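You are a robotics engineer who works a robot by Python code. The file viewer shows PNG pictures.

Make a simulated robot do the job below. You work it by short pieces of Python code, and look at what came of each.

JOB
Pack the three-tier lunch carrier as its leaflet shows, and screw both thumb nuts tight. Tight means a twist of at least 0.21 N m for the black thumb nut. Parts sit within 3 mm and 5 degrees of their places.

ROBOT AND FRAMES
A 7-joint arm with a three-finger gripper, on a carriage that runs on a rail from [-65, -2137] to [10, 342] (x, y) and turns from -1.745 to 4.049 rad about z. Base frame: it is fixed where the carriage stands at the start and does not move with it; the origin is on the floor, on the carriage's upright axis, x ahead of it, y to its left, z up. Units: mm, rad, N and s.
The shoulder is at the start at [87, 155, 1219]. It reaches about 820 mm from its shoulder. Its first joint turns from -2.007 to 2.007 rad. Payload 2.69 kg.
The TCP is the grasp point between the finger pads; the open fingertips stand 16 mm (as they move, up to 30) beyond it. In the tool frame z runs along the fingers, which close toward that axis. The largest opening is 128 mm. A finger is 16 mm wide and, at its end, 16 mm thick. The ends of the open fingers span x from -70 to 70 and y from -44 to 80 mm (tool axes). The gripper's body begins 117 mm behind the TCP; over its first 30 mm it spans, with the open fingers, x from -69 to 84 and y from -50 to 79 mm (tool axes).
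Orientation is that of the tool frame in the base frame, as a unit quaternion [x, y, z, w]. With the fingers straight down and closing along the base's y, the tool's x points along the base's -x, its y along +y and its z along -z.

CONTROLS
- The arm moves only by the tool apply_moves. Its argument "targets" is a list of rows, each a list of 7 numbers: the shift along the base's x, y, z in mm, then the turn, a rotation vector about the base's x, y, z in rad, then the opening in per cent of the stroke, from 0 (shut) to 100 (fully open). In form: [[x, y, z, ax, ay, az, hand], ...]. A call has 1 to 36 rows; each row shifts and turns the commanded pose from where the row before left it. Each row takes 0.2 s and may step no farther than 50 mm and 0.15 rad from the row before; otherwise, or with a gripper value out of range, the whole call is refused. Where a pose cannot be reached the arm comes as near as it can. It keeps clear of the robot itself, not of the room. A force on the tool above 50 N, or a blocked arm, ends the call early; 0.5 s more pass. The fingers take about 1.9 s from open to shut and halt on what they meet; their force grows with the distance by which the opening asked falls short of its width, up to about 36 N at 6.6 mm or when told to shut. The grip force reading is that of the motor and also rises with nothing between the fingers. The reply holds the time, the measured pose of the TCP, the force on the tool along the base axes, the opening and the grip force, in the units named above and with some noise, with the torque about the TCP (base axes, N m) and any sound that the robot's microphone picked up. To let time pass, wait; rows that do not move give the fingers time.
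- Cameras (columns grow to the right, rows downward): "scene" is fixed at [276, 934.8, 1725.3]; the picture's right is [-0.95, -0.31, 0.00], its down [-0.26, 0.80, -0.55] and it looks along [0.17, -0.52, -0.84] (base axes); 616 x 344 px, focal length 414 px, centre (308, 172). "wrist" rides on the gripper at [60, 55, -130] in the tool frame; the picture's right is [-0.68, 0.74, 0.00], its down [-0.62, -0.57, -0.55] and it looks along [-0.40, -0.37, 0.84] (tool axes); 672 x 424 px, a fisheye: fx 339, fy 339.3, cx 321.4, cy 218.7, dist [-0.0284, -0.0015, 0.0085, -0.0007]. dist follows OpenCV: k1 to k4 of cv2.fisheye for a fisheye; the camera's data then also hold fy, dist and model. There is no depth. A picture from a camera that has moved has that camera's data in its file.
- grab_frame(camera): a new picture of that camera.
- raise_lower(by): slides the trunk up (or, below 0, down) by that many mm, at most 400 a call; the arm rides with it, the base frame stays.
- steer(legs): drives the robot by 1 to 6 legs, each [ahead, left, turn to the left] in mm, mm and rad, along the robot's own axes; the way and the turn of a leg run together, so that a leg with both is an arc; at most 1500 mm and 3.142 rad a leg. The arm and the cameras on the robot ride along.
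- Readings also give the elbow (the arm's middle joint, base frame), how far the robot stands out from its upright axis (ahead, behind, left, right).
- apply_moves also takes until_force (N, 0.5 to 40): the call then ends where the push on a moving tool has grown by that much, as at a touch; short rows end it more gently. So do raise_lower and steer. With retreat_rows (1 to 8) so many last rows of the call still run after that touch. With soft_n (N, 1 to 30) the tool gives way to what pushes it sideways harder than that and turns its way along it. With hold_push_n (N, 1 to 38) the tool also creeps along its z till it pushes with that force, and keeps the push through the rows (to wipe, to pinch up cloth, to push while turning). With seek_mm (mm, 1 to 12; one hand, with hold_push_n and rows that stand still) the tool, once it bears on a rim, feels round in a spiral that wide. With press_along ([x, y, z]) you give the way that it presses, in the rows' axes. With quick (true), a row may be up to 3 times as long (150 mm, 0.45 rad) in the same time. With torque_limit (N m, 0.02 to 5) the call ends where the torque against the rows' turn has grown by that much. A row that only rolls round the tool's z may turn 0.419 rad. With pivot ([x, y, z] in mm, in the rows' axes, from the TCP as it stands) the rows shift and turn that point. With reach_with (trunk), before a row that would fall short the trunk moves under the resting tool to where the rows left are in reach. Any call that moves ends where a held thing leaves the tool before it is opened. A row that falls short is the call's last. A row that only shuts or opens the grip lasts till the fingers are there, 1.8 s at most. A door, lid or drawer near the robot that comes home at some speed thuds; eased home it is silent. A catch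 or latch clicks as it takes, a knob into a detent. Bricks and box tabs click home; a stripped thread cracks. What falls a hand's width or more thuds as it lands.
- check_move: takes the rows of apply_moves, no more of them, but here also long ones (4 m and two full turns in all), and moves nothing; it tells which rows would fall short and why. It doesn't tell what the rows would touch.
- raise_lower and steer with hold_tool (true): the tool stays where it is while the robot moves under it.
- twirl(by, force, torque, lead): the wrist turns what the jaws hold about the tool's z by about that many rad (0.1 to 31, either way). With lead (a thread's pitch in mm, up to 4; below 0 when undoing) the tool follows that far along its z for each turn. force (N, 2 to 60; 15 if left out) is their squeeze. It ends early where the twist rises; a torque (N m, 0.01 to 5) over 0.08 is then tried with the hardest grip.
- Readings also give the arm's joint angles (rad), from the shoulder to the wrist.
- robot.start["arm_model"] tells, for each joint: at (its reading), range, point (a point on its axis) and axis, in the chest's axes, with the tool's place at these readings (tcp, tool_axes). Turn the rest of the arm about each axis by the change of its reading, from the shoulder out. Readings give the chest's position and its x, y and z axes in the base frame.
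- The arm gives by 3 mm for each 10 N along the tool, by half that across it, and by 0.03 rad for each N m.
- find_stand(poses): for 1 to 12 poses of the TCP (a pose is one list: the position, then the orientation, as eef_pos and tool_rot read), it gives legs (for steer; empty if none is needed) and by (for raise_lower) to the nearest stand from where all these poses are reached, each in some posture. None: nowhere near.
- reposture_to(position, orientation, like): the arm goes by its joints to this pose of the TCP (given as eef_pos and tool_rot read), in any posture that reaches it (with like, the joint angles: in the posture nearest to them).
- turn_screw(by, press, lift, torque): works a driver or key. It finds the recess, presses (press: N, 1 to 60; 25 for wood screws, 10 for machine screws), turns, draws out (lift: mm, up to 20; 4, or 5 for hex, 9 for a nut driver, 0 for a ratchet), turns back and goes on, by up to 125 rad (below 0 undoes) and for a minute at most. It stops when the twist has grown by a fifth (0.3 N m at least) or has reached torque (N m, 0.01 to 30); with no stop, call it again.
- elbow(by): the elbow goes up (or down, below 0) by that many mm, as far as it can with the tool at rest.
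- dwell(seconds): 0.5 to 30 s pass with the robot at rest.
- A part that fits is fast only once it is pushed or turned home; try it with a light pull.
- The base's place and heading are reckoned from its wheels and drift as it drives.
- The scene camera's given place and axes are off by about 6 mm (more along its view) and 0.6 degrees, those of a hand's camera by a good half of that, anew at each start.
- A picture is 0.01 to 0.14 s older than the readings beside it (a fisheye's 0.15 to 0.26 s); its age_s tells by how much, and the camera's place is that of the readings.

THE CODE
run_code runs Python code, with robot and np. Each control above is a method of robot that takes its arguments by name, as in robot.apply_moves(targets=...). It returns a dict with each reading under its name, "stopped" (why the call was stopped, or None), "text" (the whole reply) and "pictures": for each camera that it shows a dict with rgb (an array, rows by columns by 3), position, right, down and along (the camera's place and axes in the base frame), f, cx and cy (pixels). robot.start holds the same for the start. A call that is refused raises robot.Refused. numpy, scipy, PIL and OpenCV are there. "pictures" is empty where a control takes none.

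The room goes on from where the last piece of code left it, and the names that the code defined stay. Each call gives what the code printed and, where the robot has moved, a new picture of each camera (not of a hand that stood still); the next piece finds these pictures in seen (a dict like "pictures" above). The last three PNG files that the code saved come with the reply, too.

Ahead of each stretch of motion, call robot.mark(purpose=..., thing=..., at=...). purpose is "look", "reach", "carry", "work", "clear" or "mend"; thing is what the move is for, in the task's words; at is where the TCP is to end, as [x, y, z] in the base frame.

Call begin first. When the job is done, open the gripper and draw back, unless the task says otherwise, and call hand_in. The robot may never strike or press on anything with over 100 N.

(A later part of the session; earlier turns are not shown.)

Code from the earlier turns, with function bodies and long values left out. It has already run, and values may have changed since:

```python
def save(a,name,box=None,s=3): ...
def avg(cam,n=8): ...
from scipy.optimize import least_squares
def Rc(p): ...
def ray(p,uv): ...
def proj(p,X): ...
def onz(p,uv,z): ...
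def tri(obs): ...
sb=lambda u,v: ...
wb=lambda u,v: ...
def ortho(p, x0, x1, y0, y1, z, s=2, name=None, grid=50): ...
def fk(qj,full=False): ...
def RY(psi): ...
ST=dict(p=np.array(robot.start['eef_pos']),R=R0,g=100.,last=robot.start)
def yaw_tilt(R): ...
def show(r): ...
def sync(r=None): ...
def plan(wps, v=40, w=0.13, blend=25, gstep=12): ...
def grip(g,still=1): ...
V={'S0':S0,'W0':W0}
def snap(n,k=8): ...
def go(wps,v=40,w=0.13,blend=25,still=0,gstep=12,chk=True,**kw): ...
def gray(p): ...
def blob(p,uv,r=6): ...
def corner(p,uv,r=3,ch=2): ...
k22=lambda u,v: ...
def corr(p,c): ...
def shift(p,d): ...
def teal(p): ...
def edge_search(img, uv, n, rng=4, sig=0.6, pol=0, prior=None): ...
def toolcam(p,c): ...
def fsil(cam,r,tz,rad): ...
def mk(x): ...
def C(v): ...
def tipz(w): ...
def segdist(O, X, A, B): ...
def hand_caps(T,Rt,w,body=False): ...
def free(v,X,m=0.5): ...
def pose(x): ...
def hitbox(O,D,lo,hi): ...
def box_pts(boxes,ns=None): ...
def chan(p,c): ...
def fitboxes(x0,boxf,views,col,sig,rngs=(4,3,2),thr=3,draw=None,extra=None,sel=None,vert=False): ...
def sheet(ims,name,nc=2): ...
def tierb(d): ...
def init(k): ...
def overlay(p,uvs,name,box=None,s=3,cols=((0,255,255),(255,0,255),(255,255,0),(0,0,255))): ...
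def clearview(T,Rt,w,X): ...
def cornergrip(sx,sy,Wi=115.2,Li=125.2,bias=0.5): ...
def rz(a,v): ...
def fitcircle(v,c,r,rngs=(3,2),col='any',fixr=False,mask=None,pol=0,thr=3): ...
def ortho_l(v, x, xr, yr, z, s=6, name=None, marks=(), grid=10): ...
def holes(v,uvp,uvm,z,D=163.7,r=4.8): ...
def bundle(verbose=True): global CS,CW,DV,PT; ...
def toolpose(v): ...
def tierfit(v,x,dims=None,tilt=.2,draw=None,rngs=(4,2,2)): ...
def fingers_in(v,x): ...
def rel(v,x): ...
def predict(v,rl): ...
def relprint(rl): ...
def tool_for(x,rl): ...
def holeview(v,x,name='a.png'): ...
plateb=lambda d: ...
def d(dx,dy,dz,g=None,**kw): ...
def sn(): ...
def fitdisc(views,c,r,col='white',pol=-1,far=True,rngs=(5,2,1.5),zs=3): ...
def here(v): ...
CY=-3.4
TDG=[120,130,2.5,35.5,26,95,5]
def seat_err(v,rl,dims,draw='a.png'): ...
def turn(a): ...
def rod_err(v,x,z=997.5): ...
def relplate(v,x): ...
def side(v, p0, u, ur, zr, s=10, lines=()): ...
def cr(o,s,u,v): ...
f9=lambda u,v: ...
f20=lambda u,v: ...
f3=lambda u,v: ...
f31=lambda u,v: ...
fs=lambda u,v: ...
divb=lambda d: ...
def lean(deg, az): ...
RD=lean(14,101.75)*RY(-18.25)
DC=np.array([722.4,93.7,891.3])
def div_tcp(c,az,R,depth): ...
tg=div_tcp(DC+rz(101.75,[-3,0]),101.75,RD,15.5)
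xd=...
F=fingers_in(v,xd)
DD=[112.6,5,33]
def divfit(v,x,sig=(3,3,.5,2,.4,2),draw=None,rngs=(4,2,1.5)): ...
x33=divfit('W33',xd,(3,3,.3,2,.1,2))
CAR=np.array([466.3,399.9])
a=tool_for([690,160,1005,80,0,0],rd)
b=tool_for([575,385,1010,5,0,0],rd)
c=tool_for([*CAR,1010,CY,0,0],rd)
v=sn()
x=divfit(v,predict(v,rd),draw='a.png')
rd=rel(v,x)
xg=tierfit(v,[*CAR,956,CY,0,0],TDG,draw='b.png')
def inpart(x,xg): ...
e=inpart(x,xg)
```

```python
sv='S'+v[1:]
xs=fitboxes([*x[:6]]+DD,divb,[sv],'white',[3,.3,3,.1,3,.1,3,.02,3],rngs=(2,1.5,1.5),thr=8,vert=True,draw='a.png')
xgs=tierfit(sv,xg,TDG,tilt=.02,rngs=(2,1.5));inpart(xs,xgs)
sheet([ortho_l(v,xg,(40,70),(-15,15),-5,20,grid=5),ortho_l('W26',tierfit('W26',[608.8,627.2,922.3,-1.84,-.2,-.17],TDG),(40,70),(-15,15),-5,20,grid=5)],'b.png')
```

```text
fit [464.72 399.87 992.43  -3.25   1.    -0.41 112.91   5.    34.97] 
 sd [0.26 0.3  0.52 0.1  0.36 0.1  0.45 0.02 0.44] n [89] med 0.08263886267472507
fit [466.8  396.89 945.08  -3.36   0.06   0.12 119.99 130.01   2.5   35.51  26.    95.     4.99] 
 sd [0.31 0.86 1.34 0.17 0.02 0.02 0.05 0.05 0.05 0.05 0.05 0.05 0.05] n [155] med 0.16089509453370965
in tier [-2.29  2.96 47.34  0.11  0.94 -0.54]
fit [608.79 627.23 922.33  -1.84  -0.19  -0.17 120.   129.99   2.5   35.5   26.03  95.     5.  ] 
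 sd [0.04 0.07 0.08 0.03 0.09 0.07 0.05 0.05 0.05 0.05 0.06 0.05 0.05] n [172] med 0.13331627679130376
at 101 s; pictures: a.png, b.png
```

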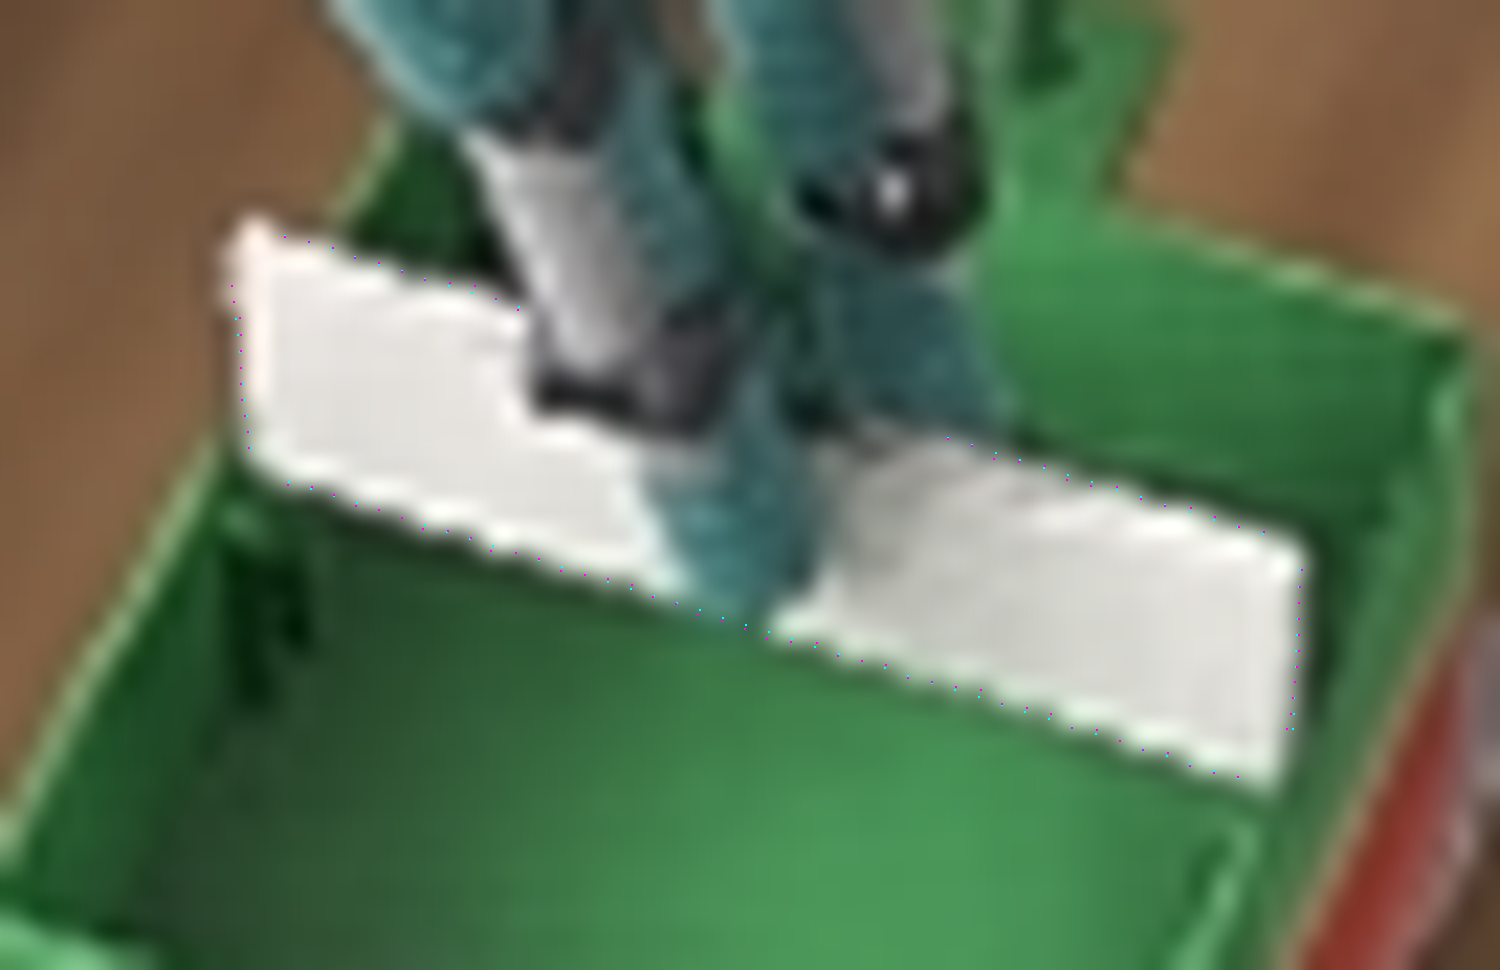

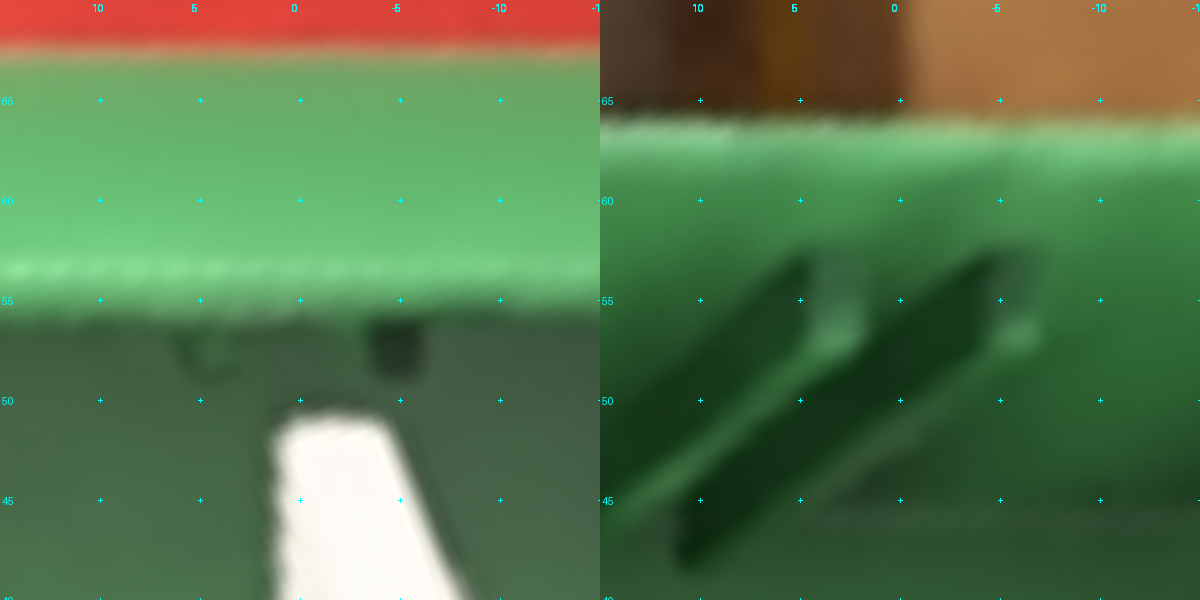

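```python
DD=[112.7,5,35]
x=divfit(v,x+np.r_[0,0,0,0,1.3,0,0,0,0]);rd=rel(v,x);e=inpart(x,xg)
T,Rt=here(v);tt=tool_for([xg[0],xg[1],x[2],xg[3]+.1,0,0],rd);print(tt[0]-T)
r=go([(*tt,None)],still=2)
def divstate():
    global v,x,xg,rd
    v=sn();x=divfit(v,predict(v,rd));rd=rel(v,x);xg=tierfit(v,xg,TDG);e=inpart(x,xg);t,R=pose(e)
    B=t+R.apply([[DD[0]/2,0,-35],[-DD[0]/2,0,-35]]);print('bottom ends',B);return B
B=divstate()
if abs(B[:,0].mean())<1.2 and np.abs(B[:,1]).max()<1.2:
    p=ST['p']-rz(xg[3],B.mean(0)[:2])*.85
    r=go([(p+[0,0,-.5],None,None),(p+[0,0,-14],None,None)],v=2.5,blend=.3,until_force=3,still=2)
    B=divstate()
ortho_l(v,xg,(40,70),(-15,15),-3,20,'a.png',grid=5);save(V['S'+v[1:]]['rgb'],'b.png',(260,110,350,200),9)
```

```text
fit [462.55 399.89 994.1   -3.49   0.47  -0.76 112.7    5.    35.  ] 
 sd [0.24 0.17 0.5  0.16 0.42 0.14 0.02 0.02 0.02] n [39] med 0.07209153633586876
 end res [-0.19 -0.2   0.04 -0.19 -0.2   0.04]
in tier [-3.97  0.16 39.1   0.17  0.41 -0.89]
[ 3.81 -0.48 -0.01]
t 102.0 pos [470.0, 398.9, 1005.0] cmd [ 469.7   396.25 1005.61] yaw,ry,rx [-123.44   14.53    1.06] F [-1.0, 0.2, -0.2] M [0.0, 0.04, 0.03] w 10.4 ff 16.6 stop None
    mean force: [0.65, -0.05, -0.18]
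    joint angles: [-0.988, 1.183, 0.712, 1.728, -0.34, 1.119, 1.676]
    joints allow a turn about the tool's z of: [1.396, -4.887]
fit [466.32 400.57 993.    -3.4   -0.    -0.28 112.7    5.    35.  ] 
 sd [0.23 0.16 0.49 0.16 0.34 0.14 0.02 0.02 0.02] n [39] med 0.056312937901353145
 end res [ 0.   -0.23 -0.01  0.   -0.23 -0.01]
fit [466.25 400.29 953.6   -3.62  -0.27  -0.   120.03 129.98   2.47  35.52  26.    94.98   4.98] 
 sd [0.08 0.06 0.11 0.05 0.13 0.09 0.07 0.05 0.06 0.05 0.05 0.05 0.05] n [172] med 0.14151637450296142
in tier [ 0.23  0.28 39.4   0.21  0.26 -0.27]
bottom ends [[ 56.42   0.32   4.14]
 [-56.28  -0.1    4.66]]
t 103.3 pos [470.6, 397.3, 1003.6] cmd [ 470.6  397.3 1003.6] yaw,ry,rx [-123.34   14.42    1.1 ] F [0.3, 0.2, 0.6] M [-0.02, -0.02, 0.03] w 11.4 ff 16.5 stop stopped in row 4: the force on the tool changed by as much as was asked; the commanded pose now lies on the row's line, as far along as the tool got
    joint angles: [-0.99, 1.185, 0.717, 1.73, -0.337, 1.108, 1.679]
    joints allow a turn about the tool's z of: [1.396, -4.887]
    stopped in row 4: the force on the tool changed by as much as was asked; the commanded pose now lies on the row's line, as far along as the tool got
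fit [466.63 400.99 991.03  -3.37   0.22  -0.08 112.7    5.    35.  ] 
 sd [0.23 0.16 0.5  0.16 0.37 0.15 0.02 0.02 0.02] n [39] med 0.05068931339528655
 end res [-4.53  0.1  -0.13  0.03 -4.53  0.1 ]
fit [465.98 400.69 954.32  -3.55  -0.05   0.2  120.32 129.99   2.48  35.51  26.02  94.99   5.  ] 
 sd [0.1  0.06 0.12 0.06 0.11 0.1  0.15 0.05 0.06 0.05 0.06 0.05 0.05] n [172] med 0.13634169845217942
in tier [ 0.66  0.47 36.71  0.18  0.27 -0.28]
bottom ends [[ 56.84   0.47   1.44]
 [-55.86   0.12   1.97]]
at 103 s; pictures: scene, wrist, a.png, b.png
```

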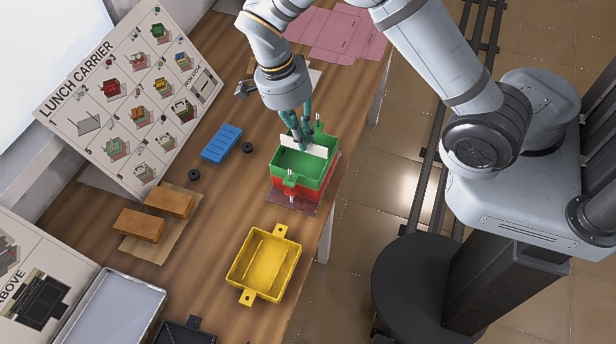

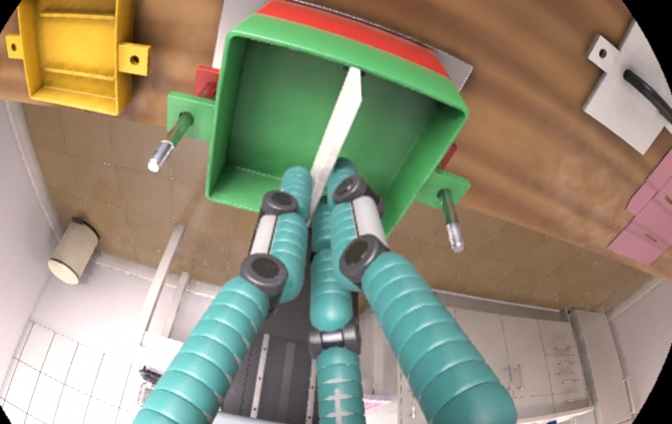

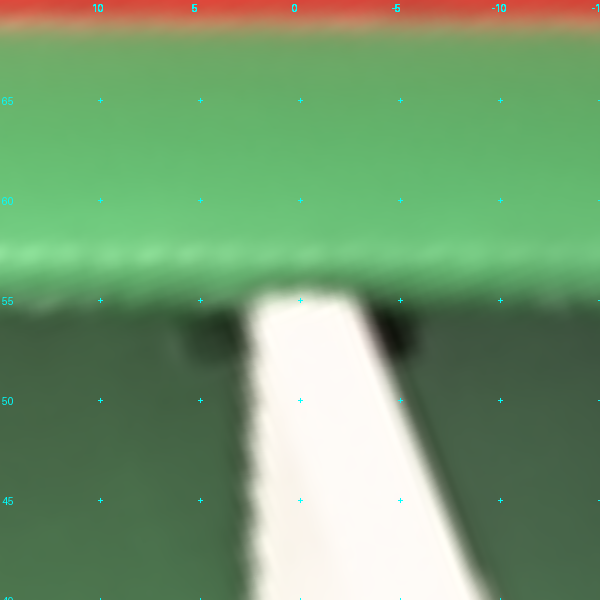

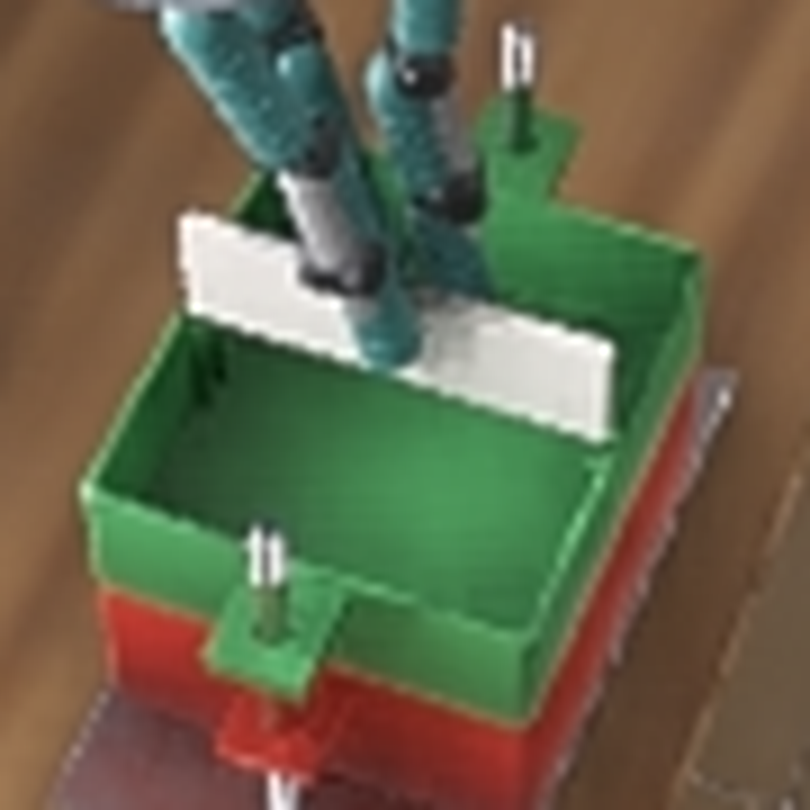

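```python
p=ST['p']+[-1.3,-.15,.3]
r=go([(p,None,None),(p+[0,0,-14],None,None)],v=2,blend=.3,until_force=3,still=2)
v=sn();x=predict(v,rd);xg=tierfit(v,xg,TDG);e=inpart(x,xg)
ortho_l(v,xg,(40,70),(-15,15),-3,20,'a.png',grid=5);save(V['S'+v[1:]]['rgb'],'b.png',(260,110,350,200),9)
```

```text
t 104.8 pos [470.7, 397.3, 1003.5] cmd [ 470.7  397.3 1003.5] yaw,ry,rx [-123.34   14.42    1.1 ] F [0.1, 0.1, 0.9] M [0.03, -0.03, 0.0] w 11.4 ff 16.5 stop stopped in row 5: the force on the tool changed by as much as was asked; the commanded pose now lies on the row's line, as far along as the tool got
    joint angles: [-0.99, 1.185, 0.717, 1.73, -0.337, 1.107, 1.679]
    joints allow a turn about the tool's z of: [1.396, -4.887]
    stopped in row 5: the force on the tool changed by as much as was asked; the commanded pose now lies on the row's line, as far along as the tool got
fit [466.28 400.66 954.4   -3.59  -0.     0.22 120.05 129.97   2.47  35.52  26.    94.99   4.98] 
 sd [0.08 0.06 0.11 0.05 0.1  0.09 0.1  0.06 0.07 0.06 0.05 0.05 0.05] n [166] med 0.14848358516509685
in tier [ 0.41  0.46 36.56  0.22  0.24 -0.31]
at 105 s; pictures: scene, wrist, a.png, b.png
```

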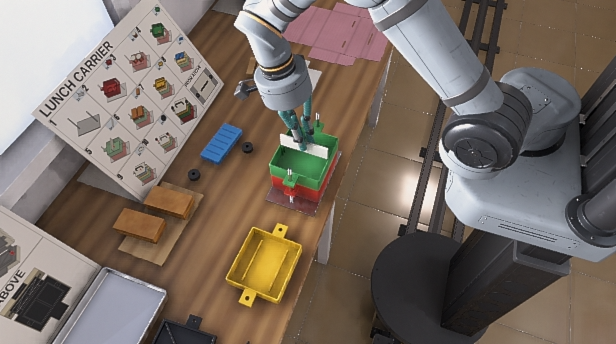

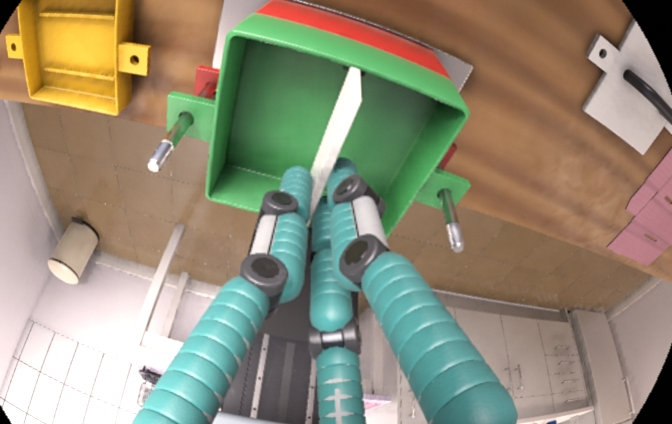

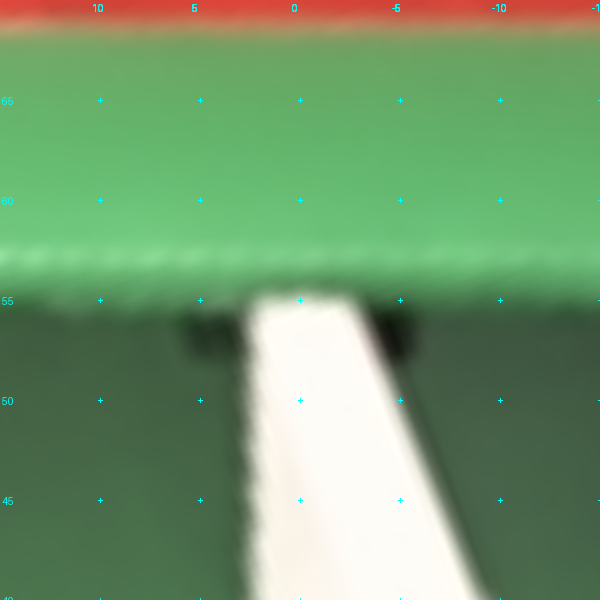

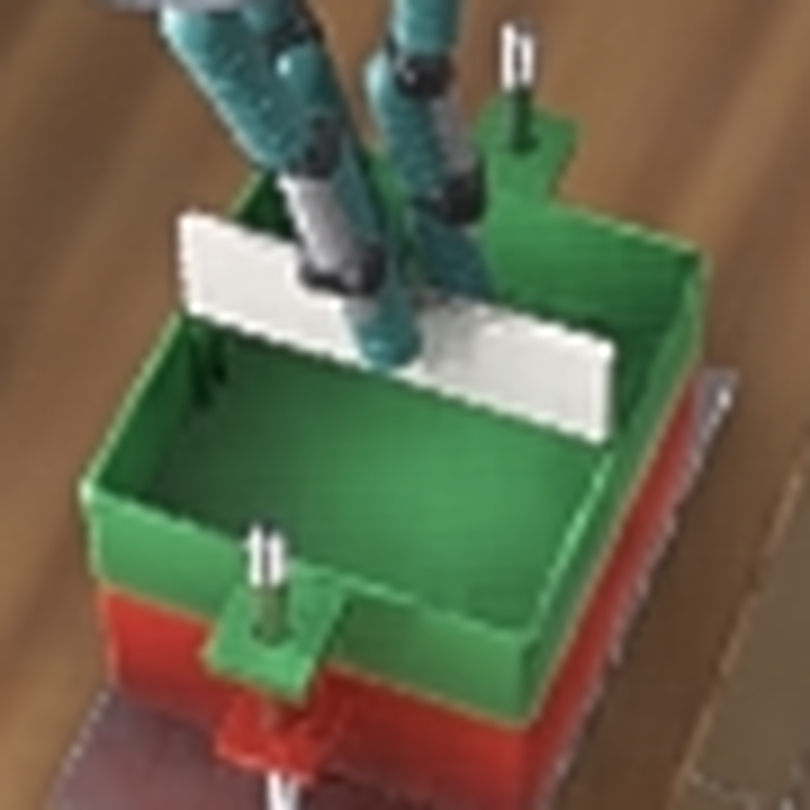

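```python
def divstate():
    global v,x,xg
    v=sn();x=predict(v,rd);xg=tierfit(v,xg,TDG);e=inpart(x,xg);t,R=pose(e)
    B=t+R.apply([[DD[0]/2,0,-35],[-DD[0]/2,0,-35]]);print('bottom ends',B);return B
r=d(-1.5,-.2,1.5,still=2);B=divstate();ortho_l(v,xg,(40,70),(-15,15),-3,20,'c.png',grid=5)
if -.7<B[:,0].mean()<-.15 and np.abs(B[:,1]).max()<.7:
    r=d(0,0,-15,v=2.5,until_force=3,still=2);B=divstate()
    ortho_l(v,xg,(40,70),(-15,15),-3,20,'a.png',grid=5);save(V['S'+v[1:]]['rgb'],'b.png',(260,110,350,200),9)
```

```text
t 105.5 pos [469.5, 398.8, 1005.4] cmd [ 469.2  397.1 1005. ] yaw,ry,rx [-123.44   14.53    1.06] F [-0.2, -0.3, -1.1] M [-0.01, -0.02, -0.01] w 11.4 ff 16.8 stop None
    mean force: [-0.14, -0.25, -0.31]
    joint angles: [-0.993, 1.187, 0.712, 1.735, -0.337, 1.107, 1.681]
    joints allow a turn about the tool's z of: [1.396, -4.887]
fit [465.91 400.58 954.55  -3.63  -0.1    0.13 120.03 129.99   2.31  35.51  26.02  94.97   4.99] 
 sd [0.09 0.06 0.15 0.05 0.12 0.09 0.06 0.05 0.17 0.05 0.05 0.06 0.05] n [170] med 0.13944959867432938
in tier [-1.06  1.06 37.47  0.19  0.35 -0.31]
bottom ends [[ 55.07   1.05   2.13]
 [-57.63   0.68   2.82]]
at 106 s; pictures: scene, wrist, c.png
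```

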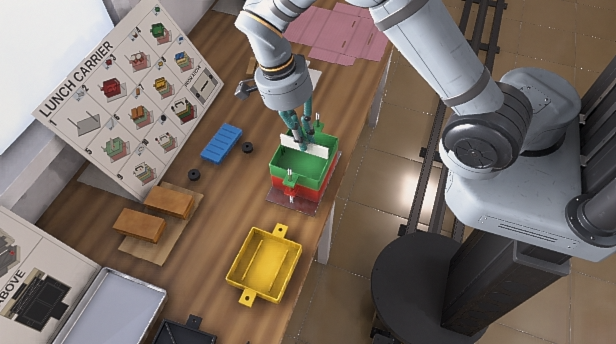

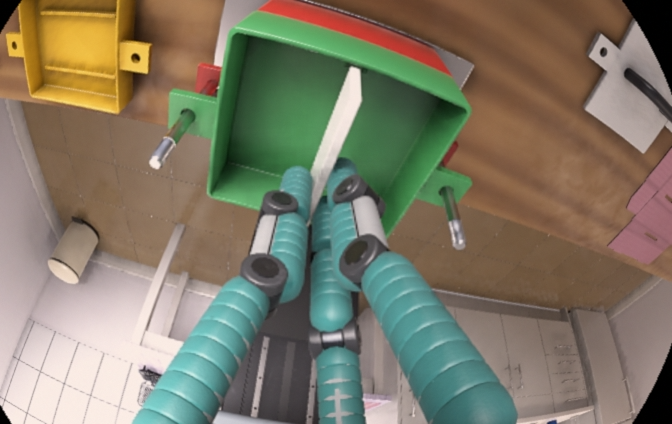

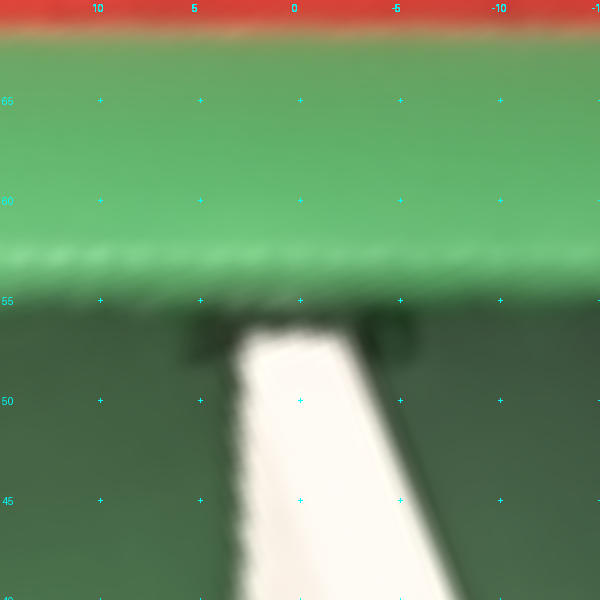

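```python
p=ST['p']+[.8,-.55,-1.2]
r=go([(p,None,None),(p+[0,0,-14],None,None)],v=2,blend=.3,until_force=3,still=2);B=divstate()
ortho_l(v,xg,(40,70),(-15,15),-3,20,'a.png',grid=5);save(V['S'+v[1:]]['rgb'],'b.png',(260,110,350,200),9)
```

```text
t 106.8 pos [470.3, 397.0, 1002.8] cmd [ 470.3  397.  1002.8] yaw,ry,rx [-123.44   14.53    1.06] F [-0.5, 0.2, 0.0] M [0.0, 0.01, 0.0] w 11.4 ff 16.2 stop stopped in row 4: the force on the tool changed by as much as was asked; the commanded pose now lies on the row's line, as far along as the tool got
    joint angles: [-0.99, 1.185, 0.719, 1.731, -0.337, 1.105, 1.681]
    joints allow a turn about the tool's z of: [1.396, -4.887]
    stopped in row 4: the force on the tool changed by as much as was asked; the commanded pose now lies on the row's line, as far along as the tool got
fit [467.   400.   955.33  -3.49  -0.01   0.08 120.01 129.99   2.48  35.51  26.01  94.99   4.99] 
 sd [0.07 0.06 0.1  0.05 0.11 0.09 0.05 0.05 0.06 0.05 0.05 0.05 0.05] n [166] med 0.14429941125949602
in tier [-0.32  0.22 35.77  0.11  0.24 -0.27]
bottom ends [[ 55.88   0.16   0.53]
 [-56.82  -0.05   1.01]]
at 107 s; pictures: scene, wrist, a.png, b.png
```

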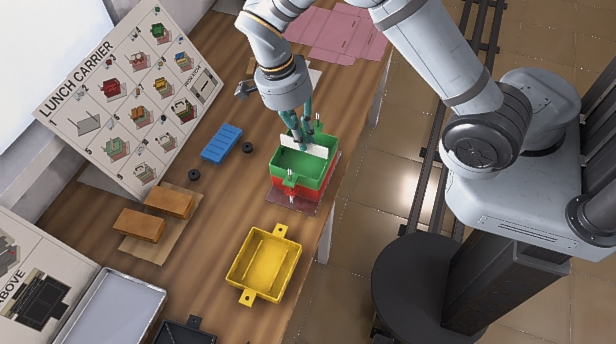

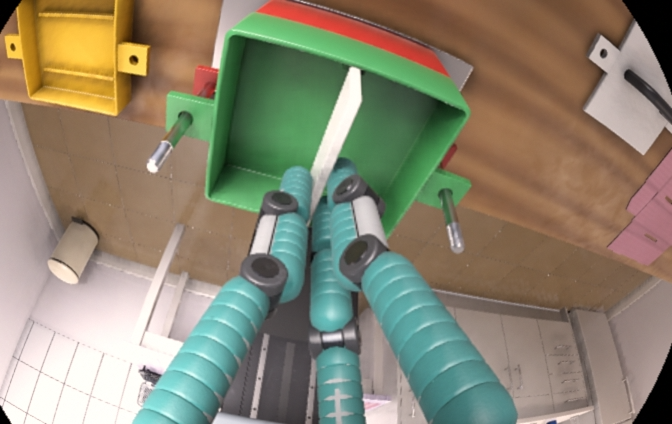

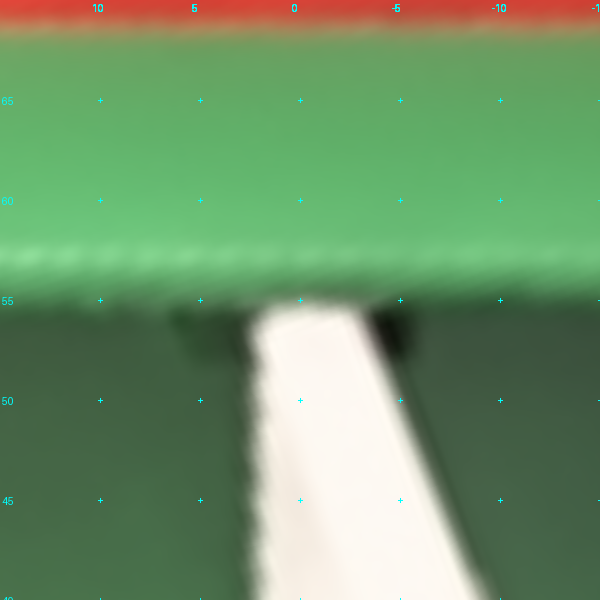

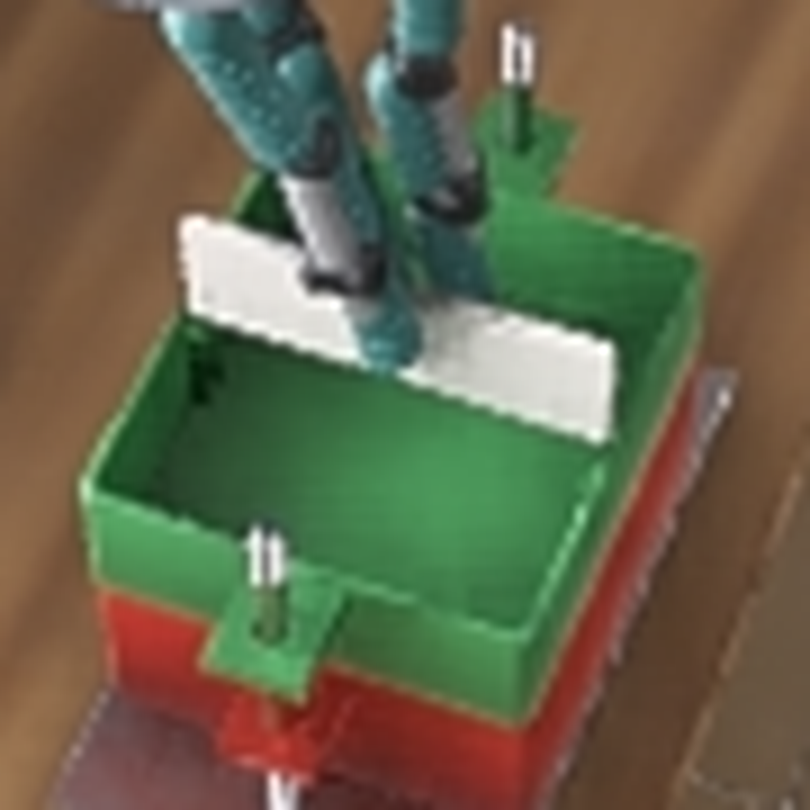

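```python
r=robot.apply_moves(targets=[[.8,0,0,0,0,0,6],[0,0,0,0,0,0,6],[0,0,-1,0,0,0,6],[0,0,-1,0,0,0,6]]+[[0,0,0,0,0,0,6]]*3);ST['p']+=[.8,0,-2];show(r)
B=divstate();xx=divfit(v,x);inpart(xx,xg)
ortho_l(v,xg,(40,70),(-15,15),-3,20,'a.png',grid=5);save(V['S'+v[1:]]['rgb'],'b.png',(260,110,350,200),9)
```

```text
t 108.3 pos [471.8, 397.8, 1001.3] cmd [ 471.1  397.  1000.8] yaw,ry,rx [-123.44   14.53    1.06] F [-0.3, 0.7, -0.1] M [0.01, 0.03, 0.02] w 11.4 ff 15.7 stop None
    mean force: [0.04, -0.2, -0.03]
    joint angles: [-0.99, 1.183, 0.724, 1.73, -0.335, 1.1, 1.682]
    joints allow a turn about the tool's z of: [1.396, -4.887]
fit [467.68 400.42 954.38  -3.35   0.02   0.03 120.01 129.99   2.46  35.51  26.01  94.99   4.99] 
 sd [0.07 0.05 0.1  0.05 0.11 0.08 0.05 0.05 0.08 0.05 0.05 0.05 0.05] n [168] med 0.1450802002118114
in tier [-0.29  0.7  33.77 -0.09  0.23 -0.3 ]
bottom ends [[ 55.92   0.42  -1.46]
 [-56.78   0.6   -1.01]]
fit [466.96 401.21 988.16  -3.68   0.4   -0.26 112.7    5.    35.  ] 
 sd [0.23 0.18 0.5  0.18 0.36 0.15 0.02 0.02 0.02] n [38] med 0.062041436388062955
 end res [0.16 0.09 0.15 0.16 0.09 0.15]
in tier [-0.78  0.77 33.78 -0.34  0.38 -0.29]
at 108 s; pictures: scene, wrist, a.png, b.png
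```

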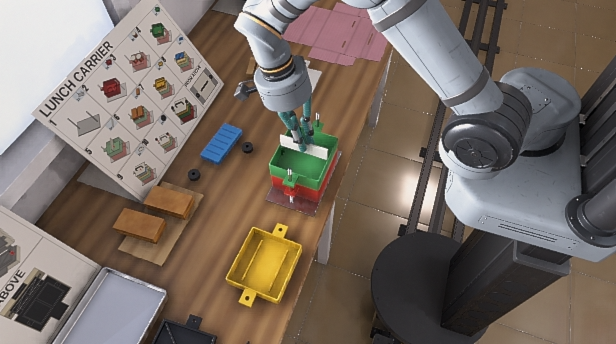

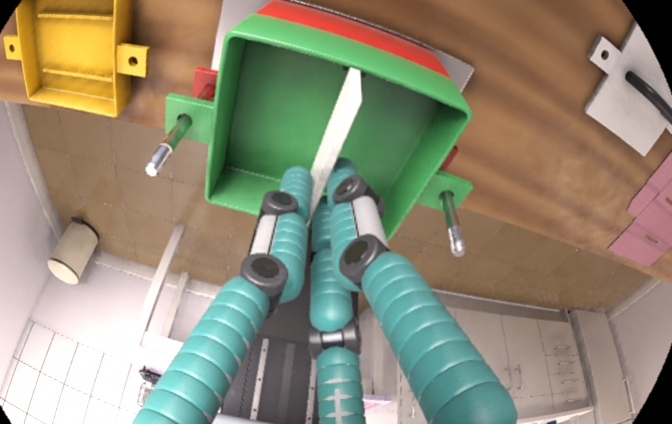

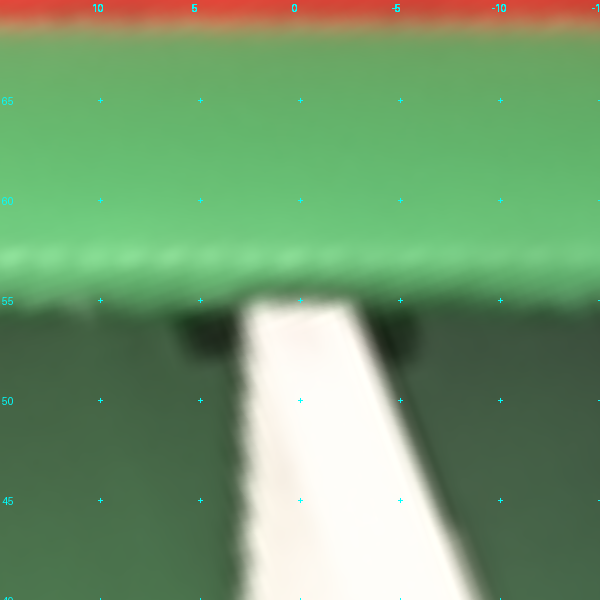

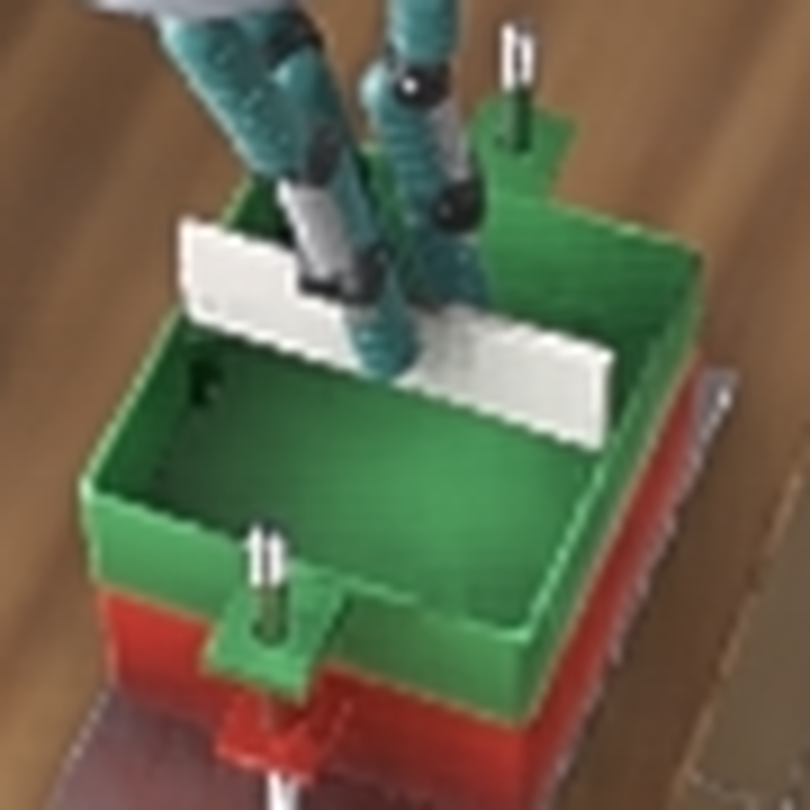

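```python
p=ST['p']+[-.2,-.5,-.5]
r=go([(p,None,None),(p+[0,0,-39],None,None)],v=2.5,blend=.3,until_force=5,still=2);B=divstate()
save(V['S'+v[1:]]['rgb'],'b.png',(260,110,350,200),9);save(V[v]['rgb'],'a.png',(150,0,520,290),3.5)
```

```text
t 112.3 pos [469.1, 395.6, 966.3] cmd [469.1 395.6 966.3] yaw,ry,rx [-123.45   14.43    1.12] F [0.1, -0.1, 1.5] M [0.0, -0.04, -0.03] w 11.4 ff 16.5 stop stopped in row 17: the force on the tool changed by as much as was asked; the commanded pose now lies on the row's line, as far along as the tool got
    joint angles: [-1.002, 1.204, 0.812, 1.735, -0.305, 0.988, 1.716]
    joints allow a turn about the tool's z of: [1.396, -4.887]
    stopped in row 17: the force on the tool changed by as much as was asked; the commanded pose now lies on the row's line, as far along as the tool got
fit [466.49 398.87 955.13  -3.36   0.17  -0.   120.02 130.     2.48  35.51  26.02  94.96   4.99] 
 sd [0.07 0.05 0.08 0.05 0.1  0.07 0.05 0.05 0.06 0.05 0.05 0.08 0.05] n [160] med 0.13999786897209002
in tier [-1.23 -0.54 -1.46 -0.03  0.05 -0.23]
bottom ends [[ 55.08  -0.71 -36.5 ]
 [-57.62  -0.64 -36.41]]
at 112 s; pictures: scene, wrist, b.png, a.png
```

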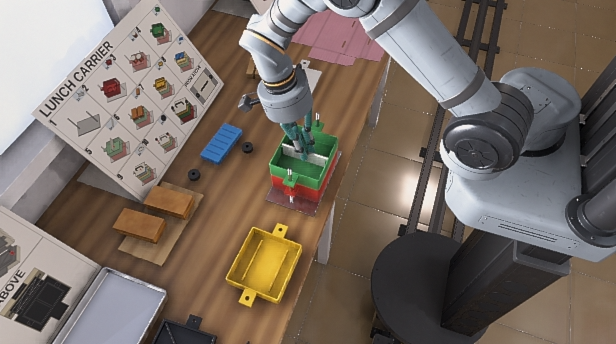

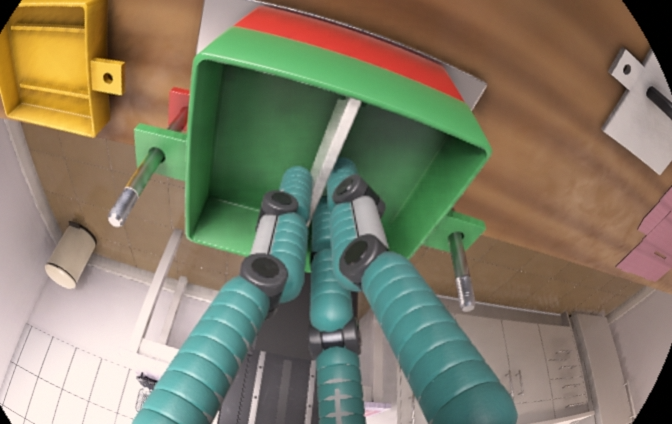

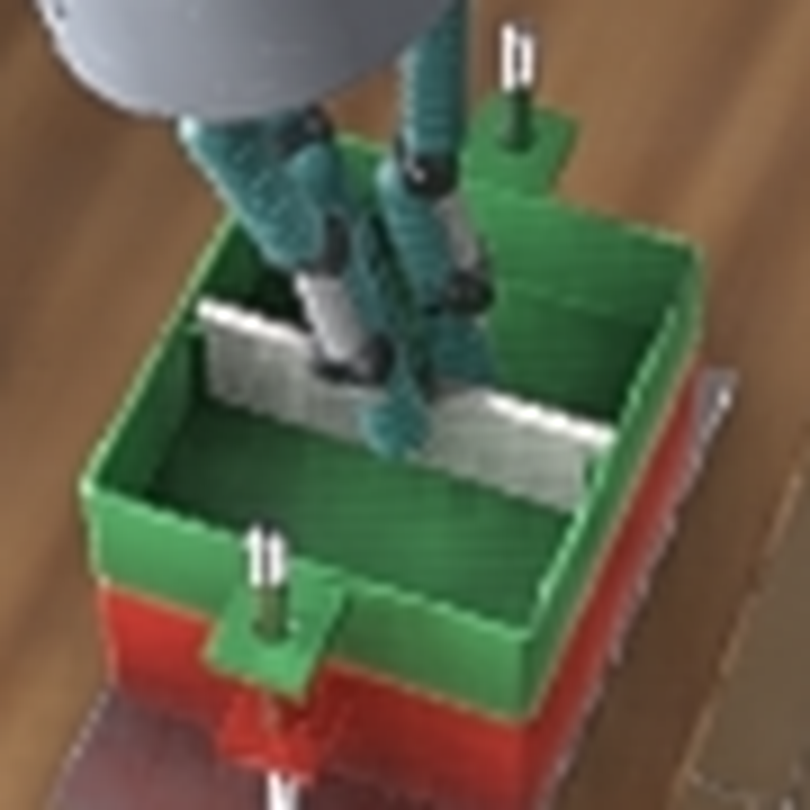

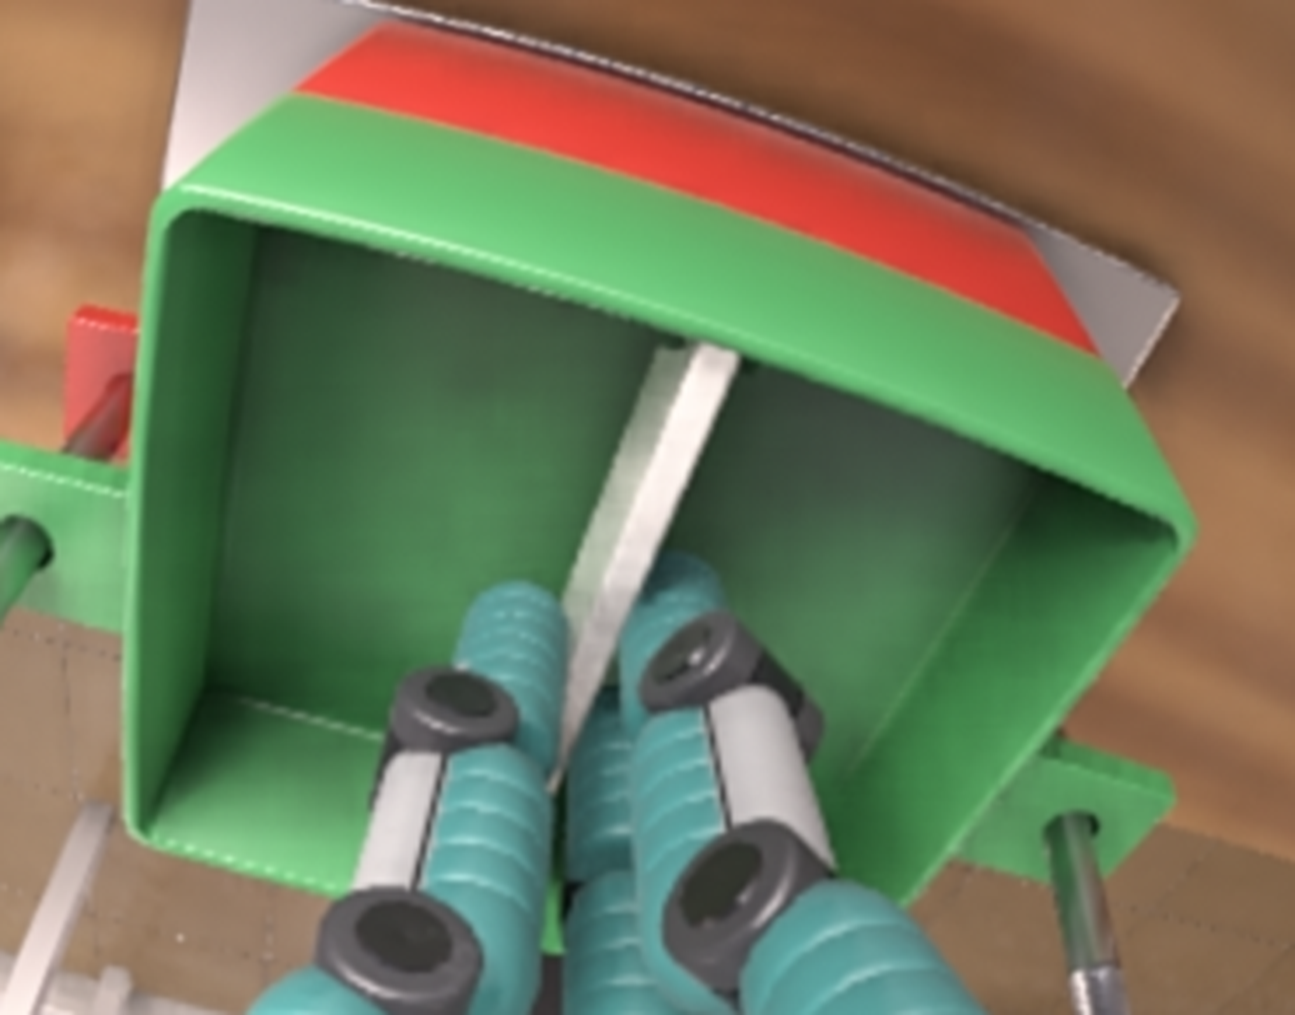

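```python
robot.mark(purpose='work',thing='divider',at=[469.5,396,964])
r=d(.4,.3,-3,v=1.5,still=3);B=divstate()
print('leaflet',tri([(C('S0'),(20+345/5-.5,757/5-.5)),(C('W2'),k22(1060,858))]),tri([(C('S0'),(20+615/5-.5,1015/5-.5)),(C('W7'),k22(1163,665))]),tri([(C('S0'),(20+1020/5-.5,418/5-.5)),(C('W2'),k22(562,762))]))
def fittop(x0,views,sig,rngs=(5,3,2),thr=5,draw=None,col='any'):
    x0=np.array(x0,float);x=x0.copy();sig=np.array(sig,float)
    u=np.linspace(-.88,.88,24);w=np.linspace(-.8,.8,12)
    U=np.vstack([np.c_[u,s+0*u,0*u] for s in(-1,1)]+[np.c_[s+0*w,w,0*w] for s in(-1,1)]);N=np.where(np.abs(U)==1,U,0)
    pts=lambda x:pose(x)[0]+pose(x)[1].apply(U*[x[6]/2,x[7]/2,0])
    for rng in rngs:
        D=[]
        for v in views:
            cam=C(v);X=pts(x);R=pose(x)[1];uv=proj(cam,X);dd=proj(cam,X+R.apply(np.cross(N,[0,0,1])))-uv;n=np.c_[dd[:,1],-dd[:,0]];n/=np.linalg.norm(n,axis=1)[:,None];n*=np.sign((n*(proj(cam,X+R.apply(N))-uv)).sum(1))[:,None]
            img=np.asarray(cam['rgb'],float)@[.7,.5,-.2] if col=='any' else chan(cam,col)
            o,s=edge_search(img,uv,n,rng,pol=-1,prior=rng);ok=(s>thr)&free(v,X,1.5);D.append((cam,ok,uv+o[:,None]*n,n))
        s=least_squares(lambda x:np.concatenate([((proj(cam,pts(x))-m)*n).sum(1)[ok]/.5 for cam,ok,m,n in D]+[(x-x0)/sig/5]*25),x,loss='soft_l1');x=s.x
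    print('top',x,[int(d_[1].sum()) for d_ in D])
    if draw:
        ims=[]
        for cam,ok,m,n in D:
            uv=proj(cam,pts(x));lo=uv.min(0)-15;hi=uv.max(0)+15;box=(int(lo[0]),int(lo[1]),int(hi[0]),int(hi[1]));k=1000 if len(D)==1 else 500
            ims.append(overlay(cam,[uv,m[ok]],None,box,min(k/(box[2]-box[0]),k/(box[3]-box[1]))))
        sheet(ims,draw,3)
    return x
S1=fittop([736,581,887,1,0,0,98,51],['W2','W7','W24','W26','W27','S27'],[5,5,5,3,.02,.02,4,4],draw='a.png')
S2=fittop([770,654,887,2,0,0,98,51],['W2','W7','W24','W26','W3','S27'],[5,5,5,3,.02,.02,4,4],draw='b.png')
```

```text
t 113.7 pos [469.4, 396.8, 966.0] cmd [469.5 395.9 963.3] yaw,ry,rx [-123.43   14.48    0.96] F [0.3, -1.9, 8.1] M [0.0, 0.0, -0.01] w 11.4 ff 16.6 stop None
    mean force: [0.07, -1.36, 8.24]
    joint angles: [-1.002, 1.201, 0.813, 1.731, -0.307, 0.988, 1.719]
    joints allow a turn about the tool's z of: [1.396, -4.887]
fit [467.92 399.48 954.26  -3.38   0.03  -0.01 120.02 130.     2.47  35.52  26.02  94.95   4.99] 
 sd [0.07 0.05 0.08 0.04 0.1  0.06 0.06 0.05 0.06 0.05 0.05 0.08 0.05] n [157] med 0.12329833982420318
in tier [-0.96 -0.18 -1.5  -0.09  0.02 -0.26]
bottom ends [[ 55.37  -0.42 -36.52]
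 [-57.33  -0.25 -36.48]]
leaflet (array([890.26, 581.07, 994.18]), array([ 0.83,  2.97, -1.63,  3.17])) (array([802.4 , 597.33, 862.28]), array([-0.48, -0.79,  0.33, -1.16])) (array([789.02, 176.59, 854.1 ]), array([-0.01,  0.36, -0.33,  0.36]))
top [735.8  582.13 888.08   1.23   0.     0.   101.23  51.68] [22, 70, 21, 37, 67, 70]
top [768.26 655.55 888.09   2.18  -0.     0.   100.18  50.61] [0, 64, 40, 14, 72, 72]
at 114 s; pictures: scene, wrist, a.png, b.png
```

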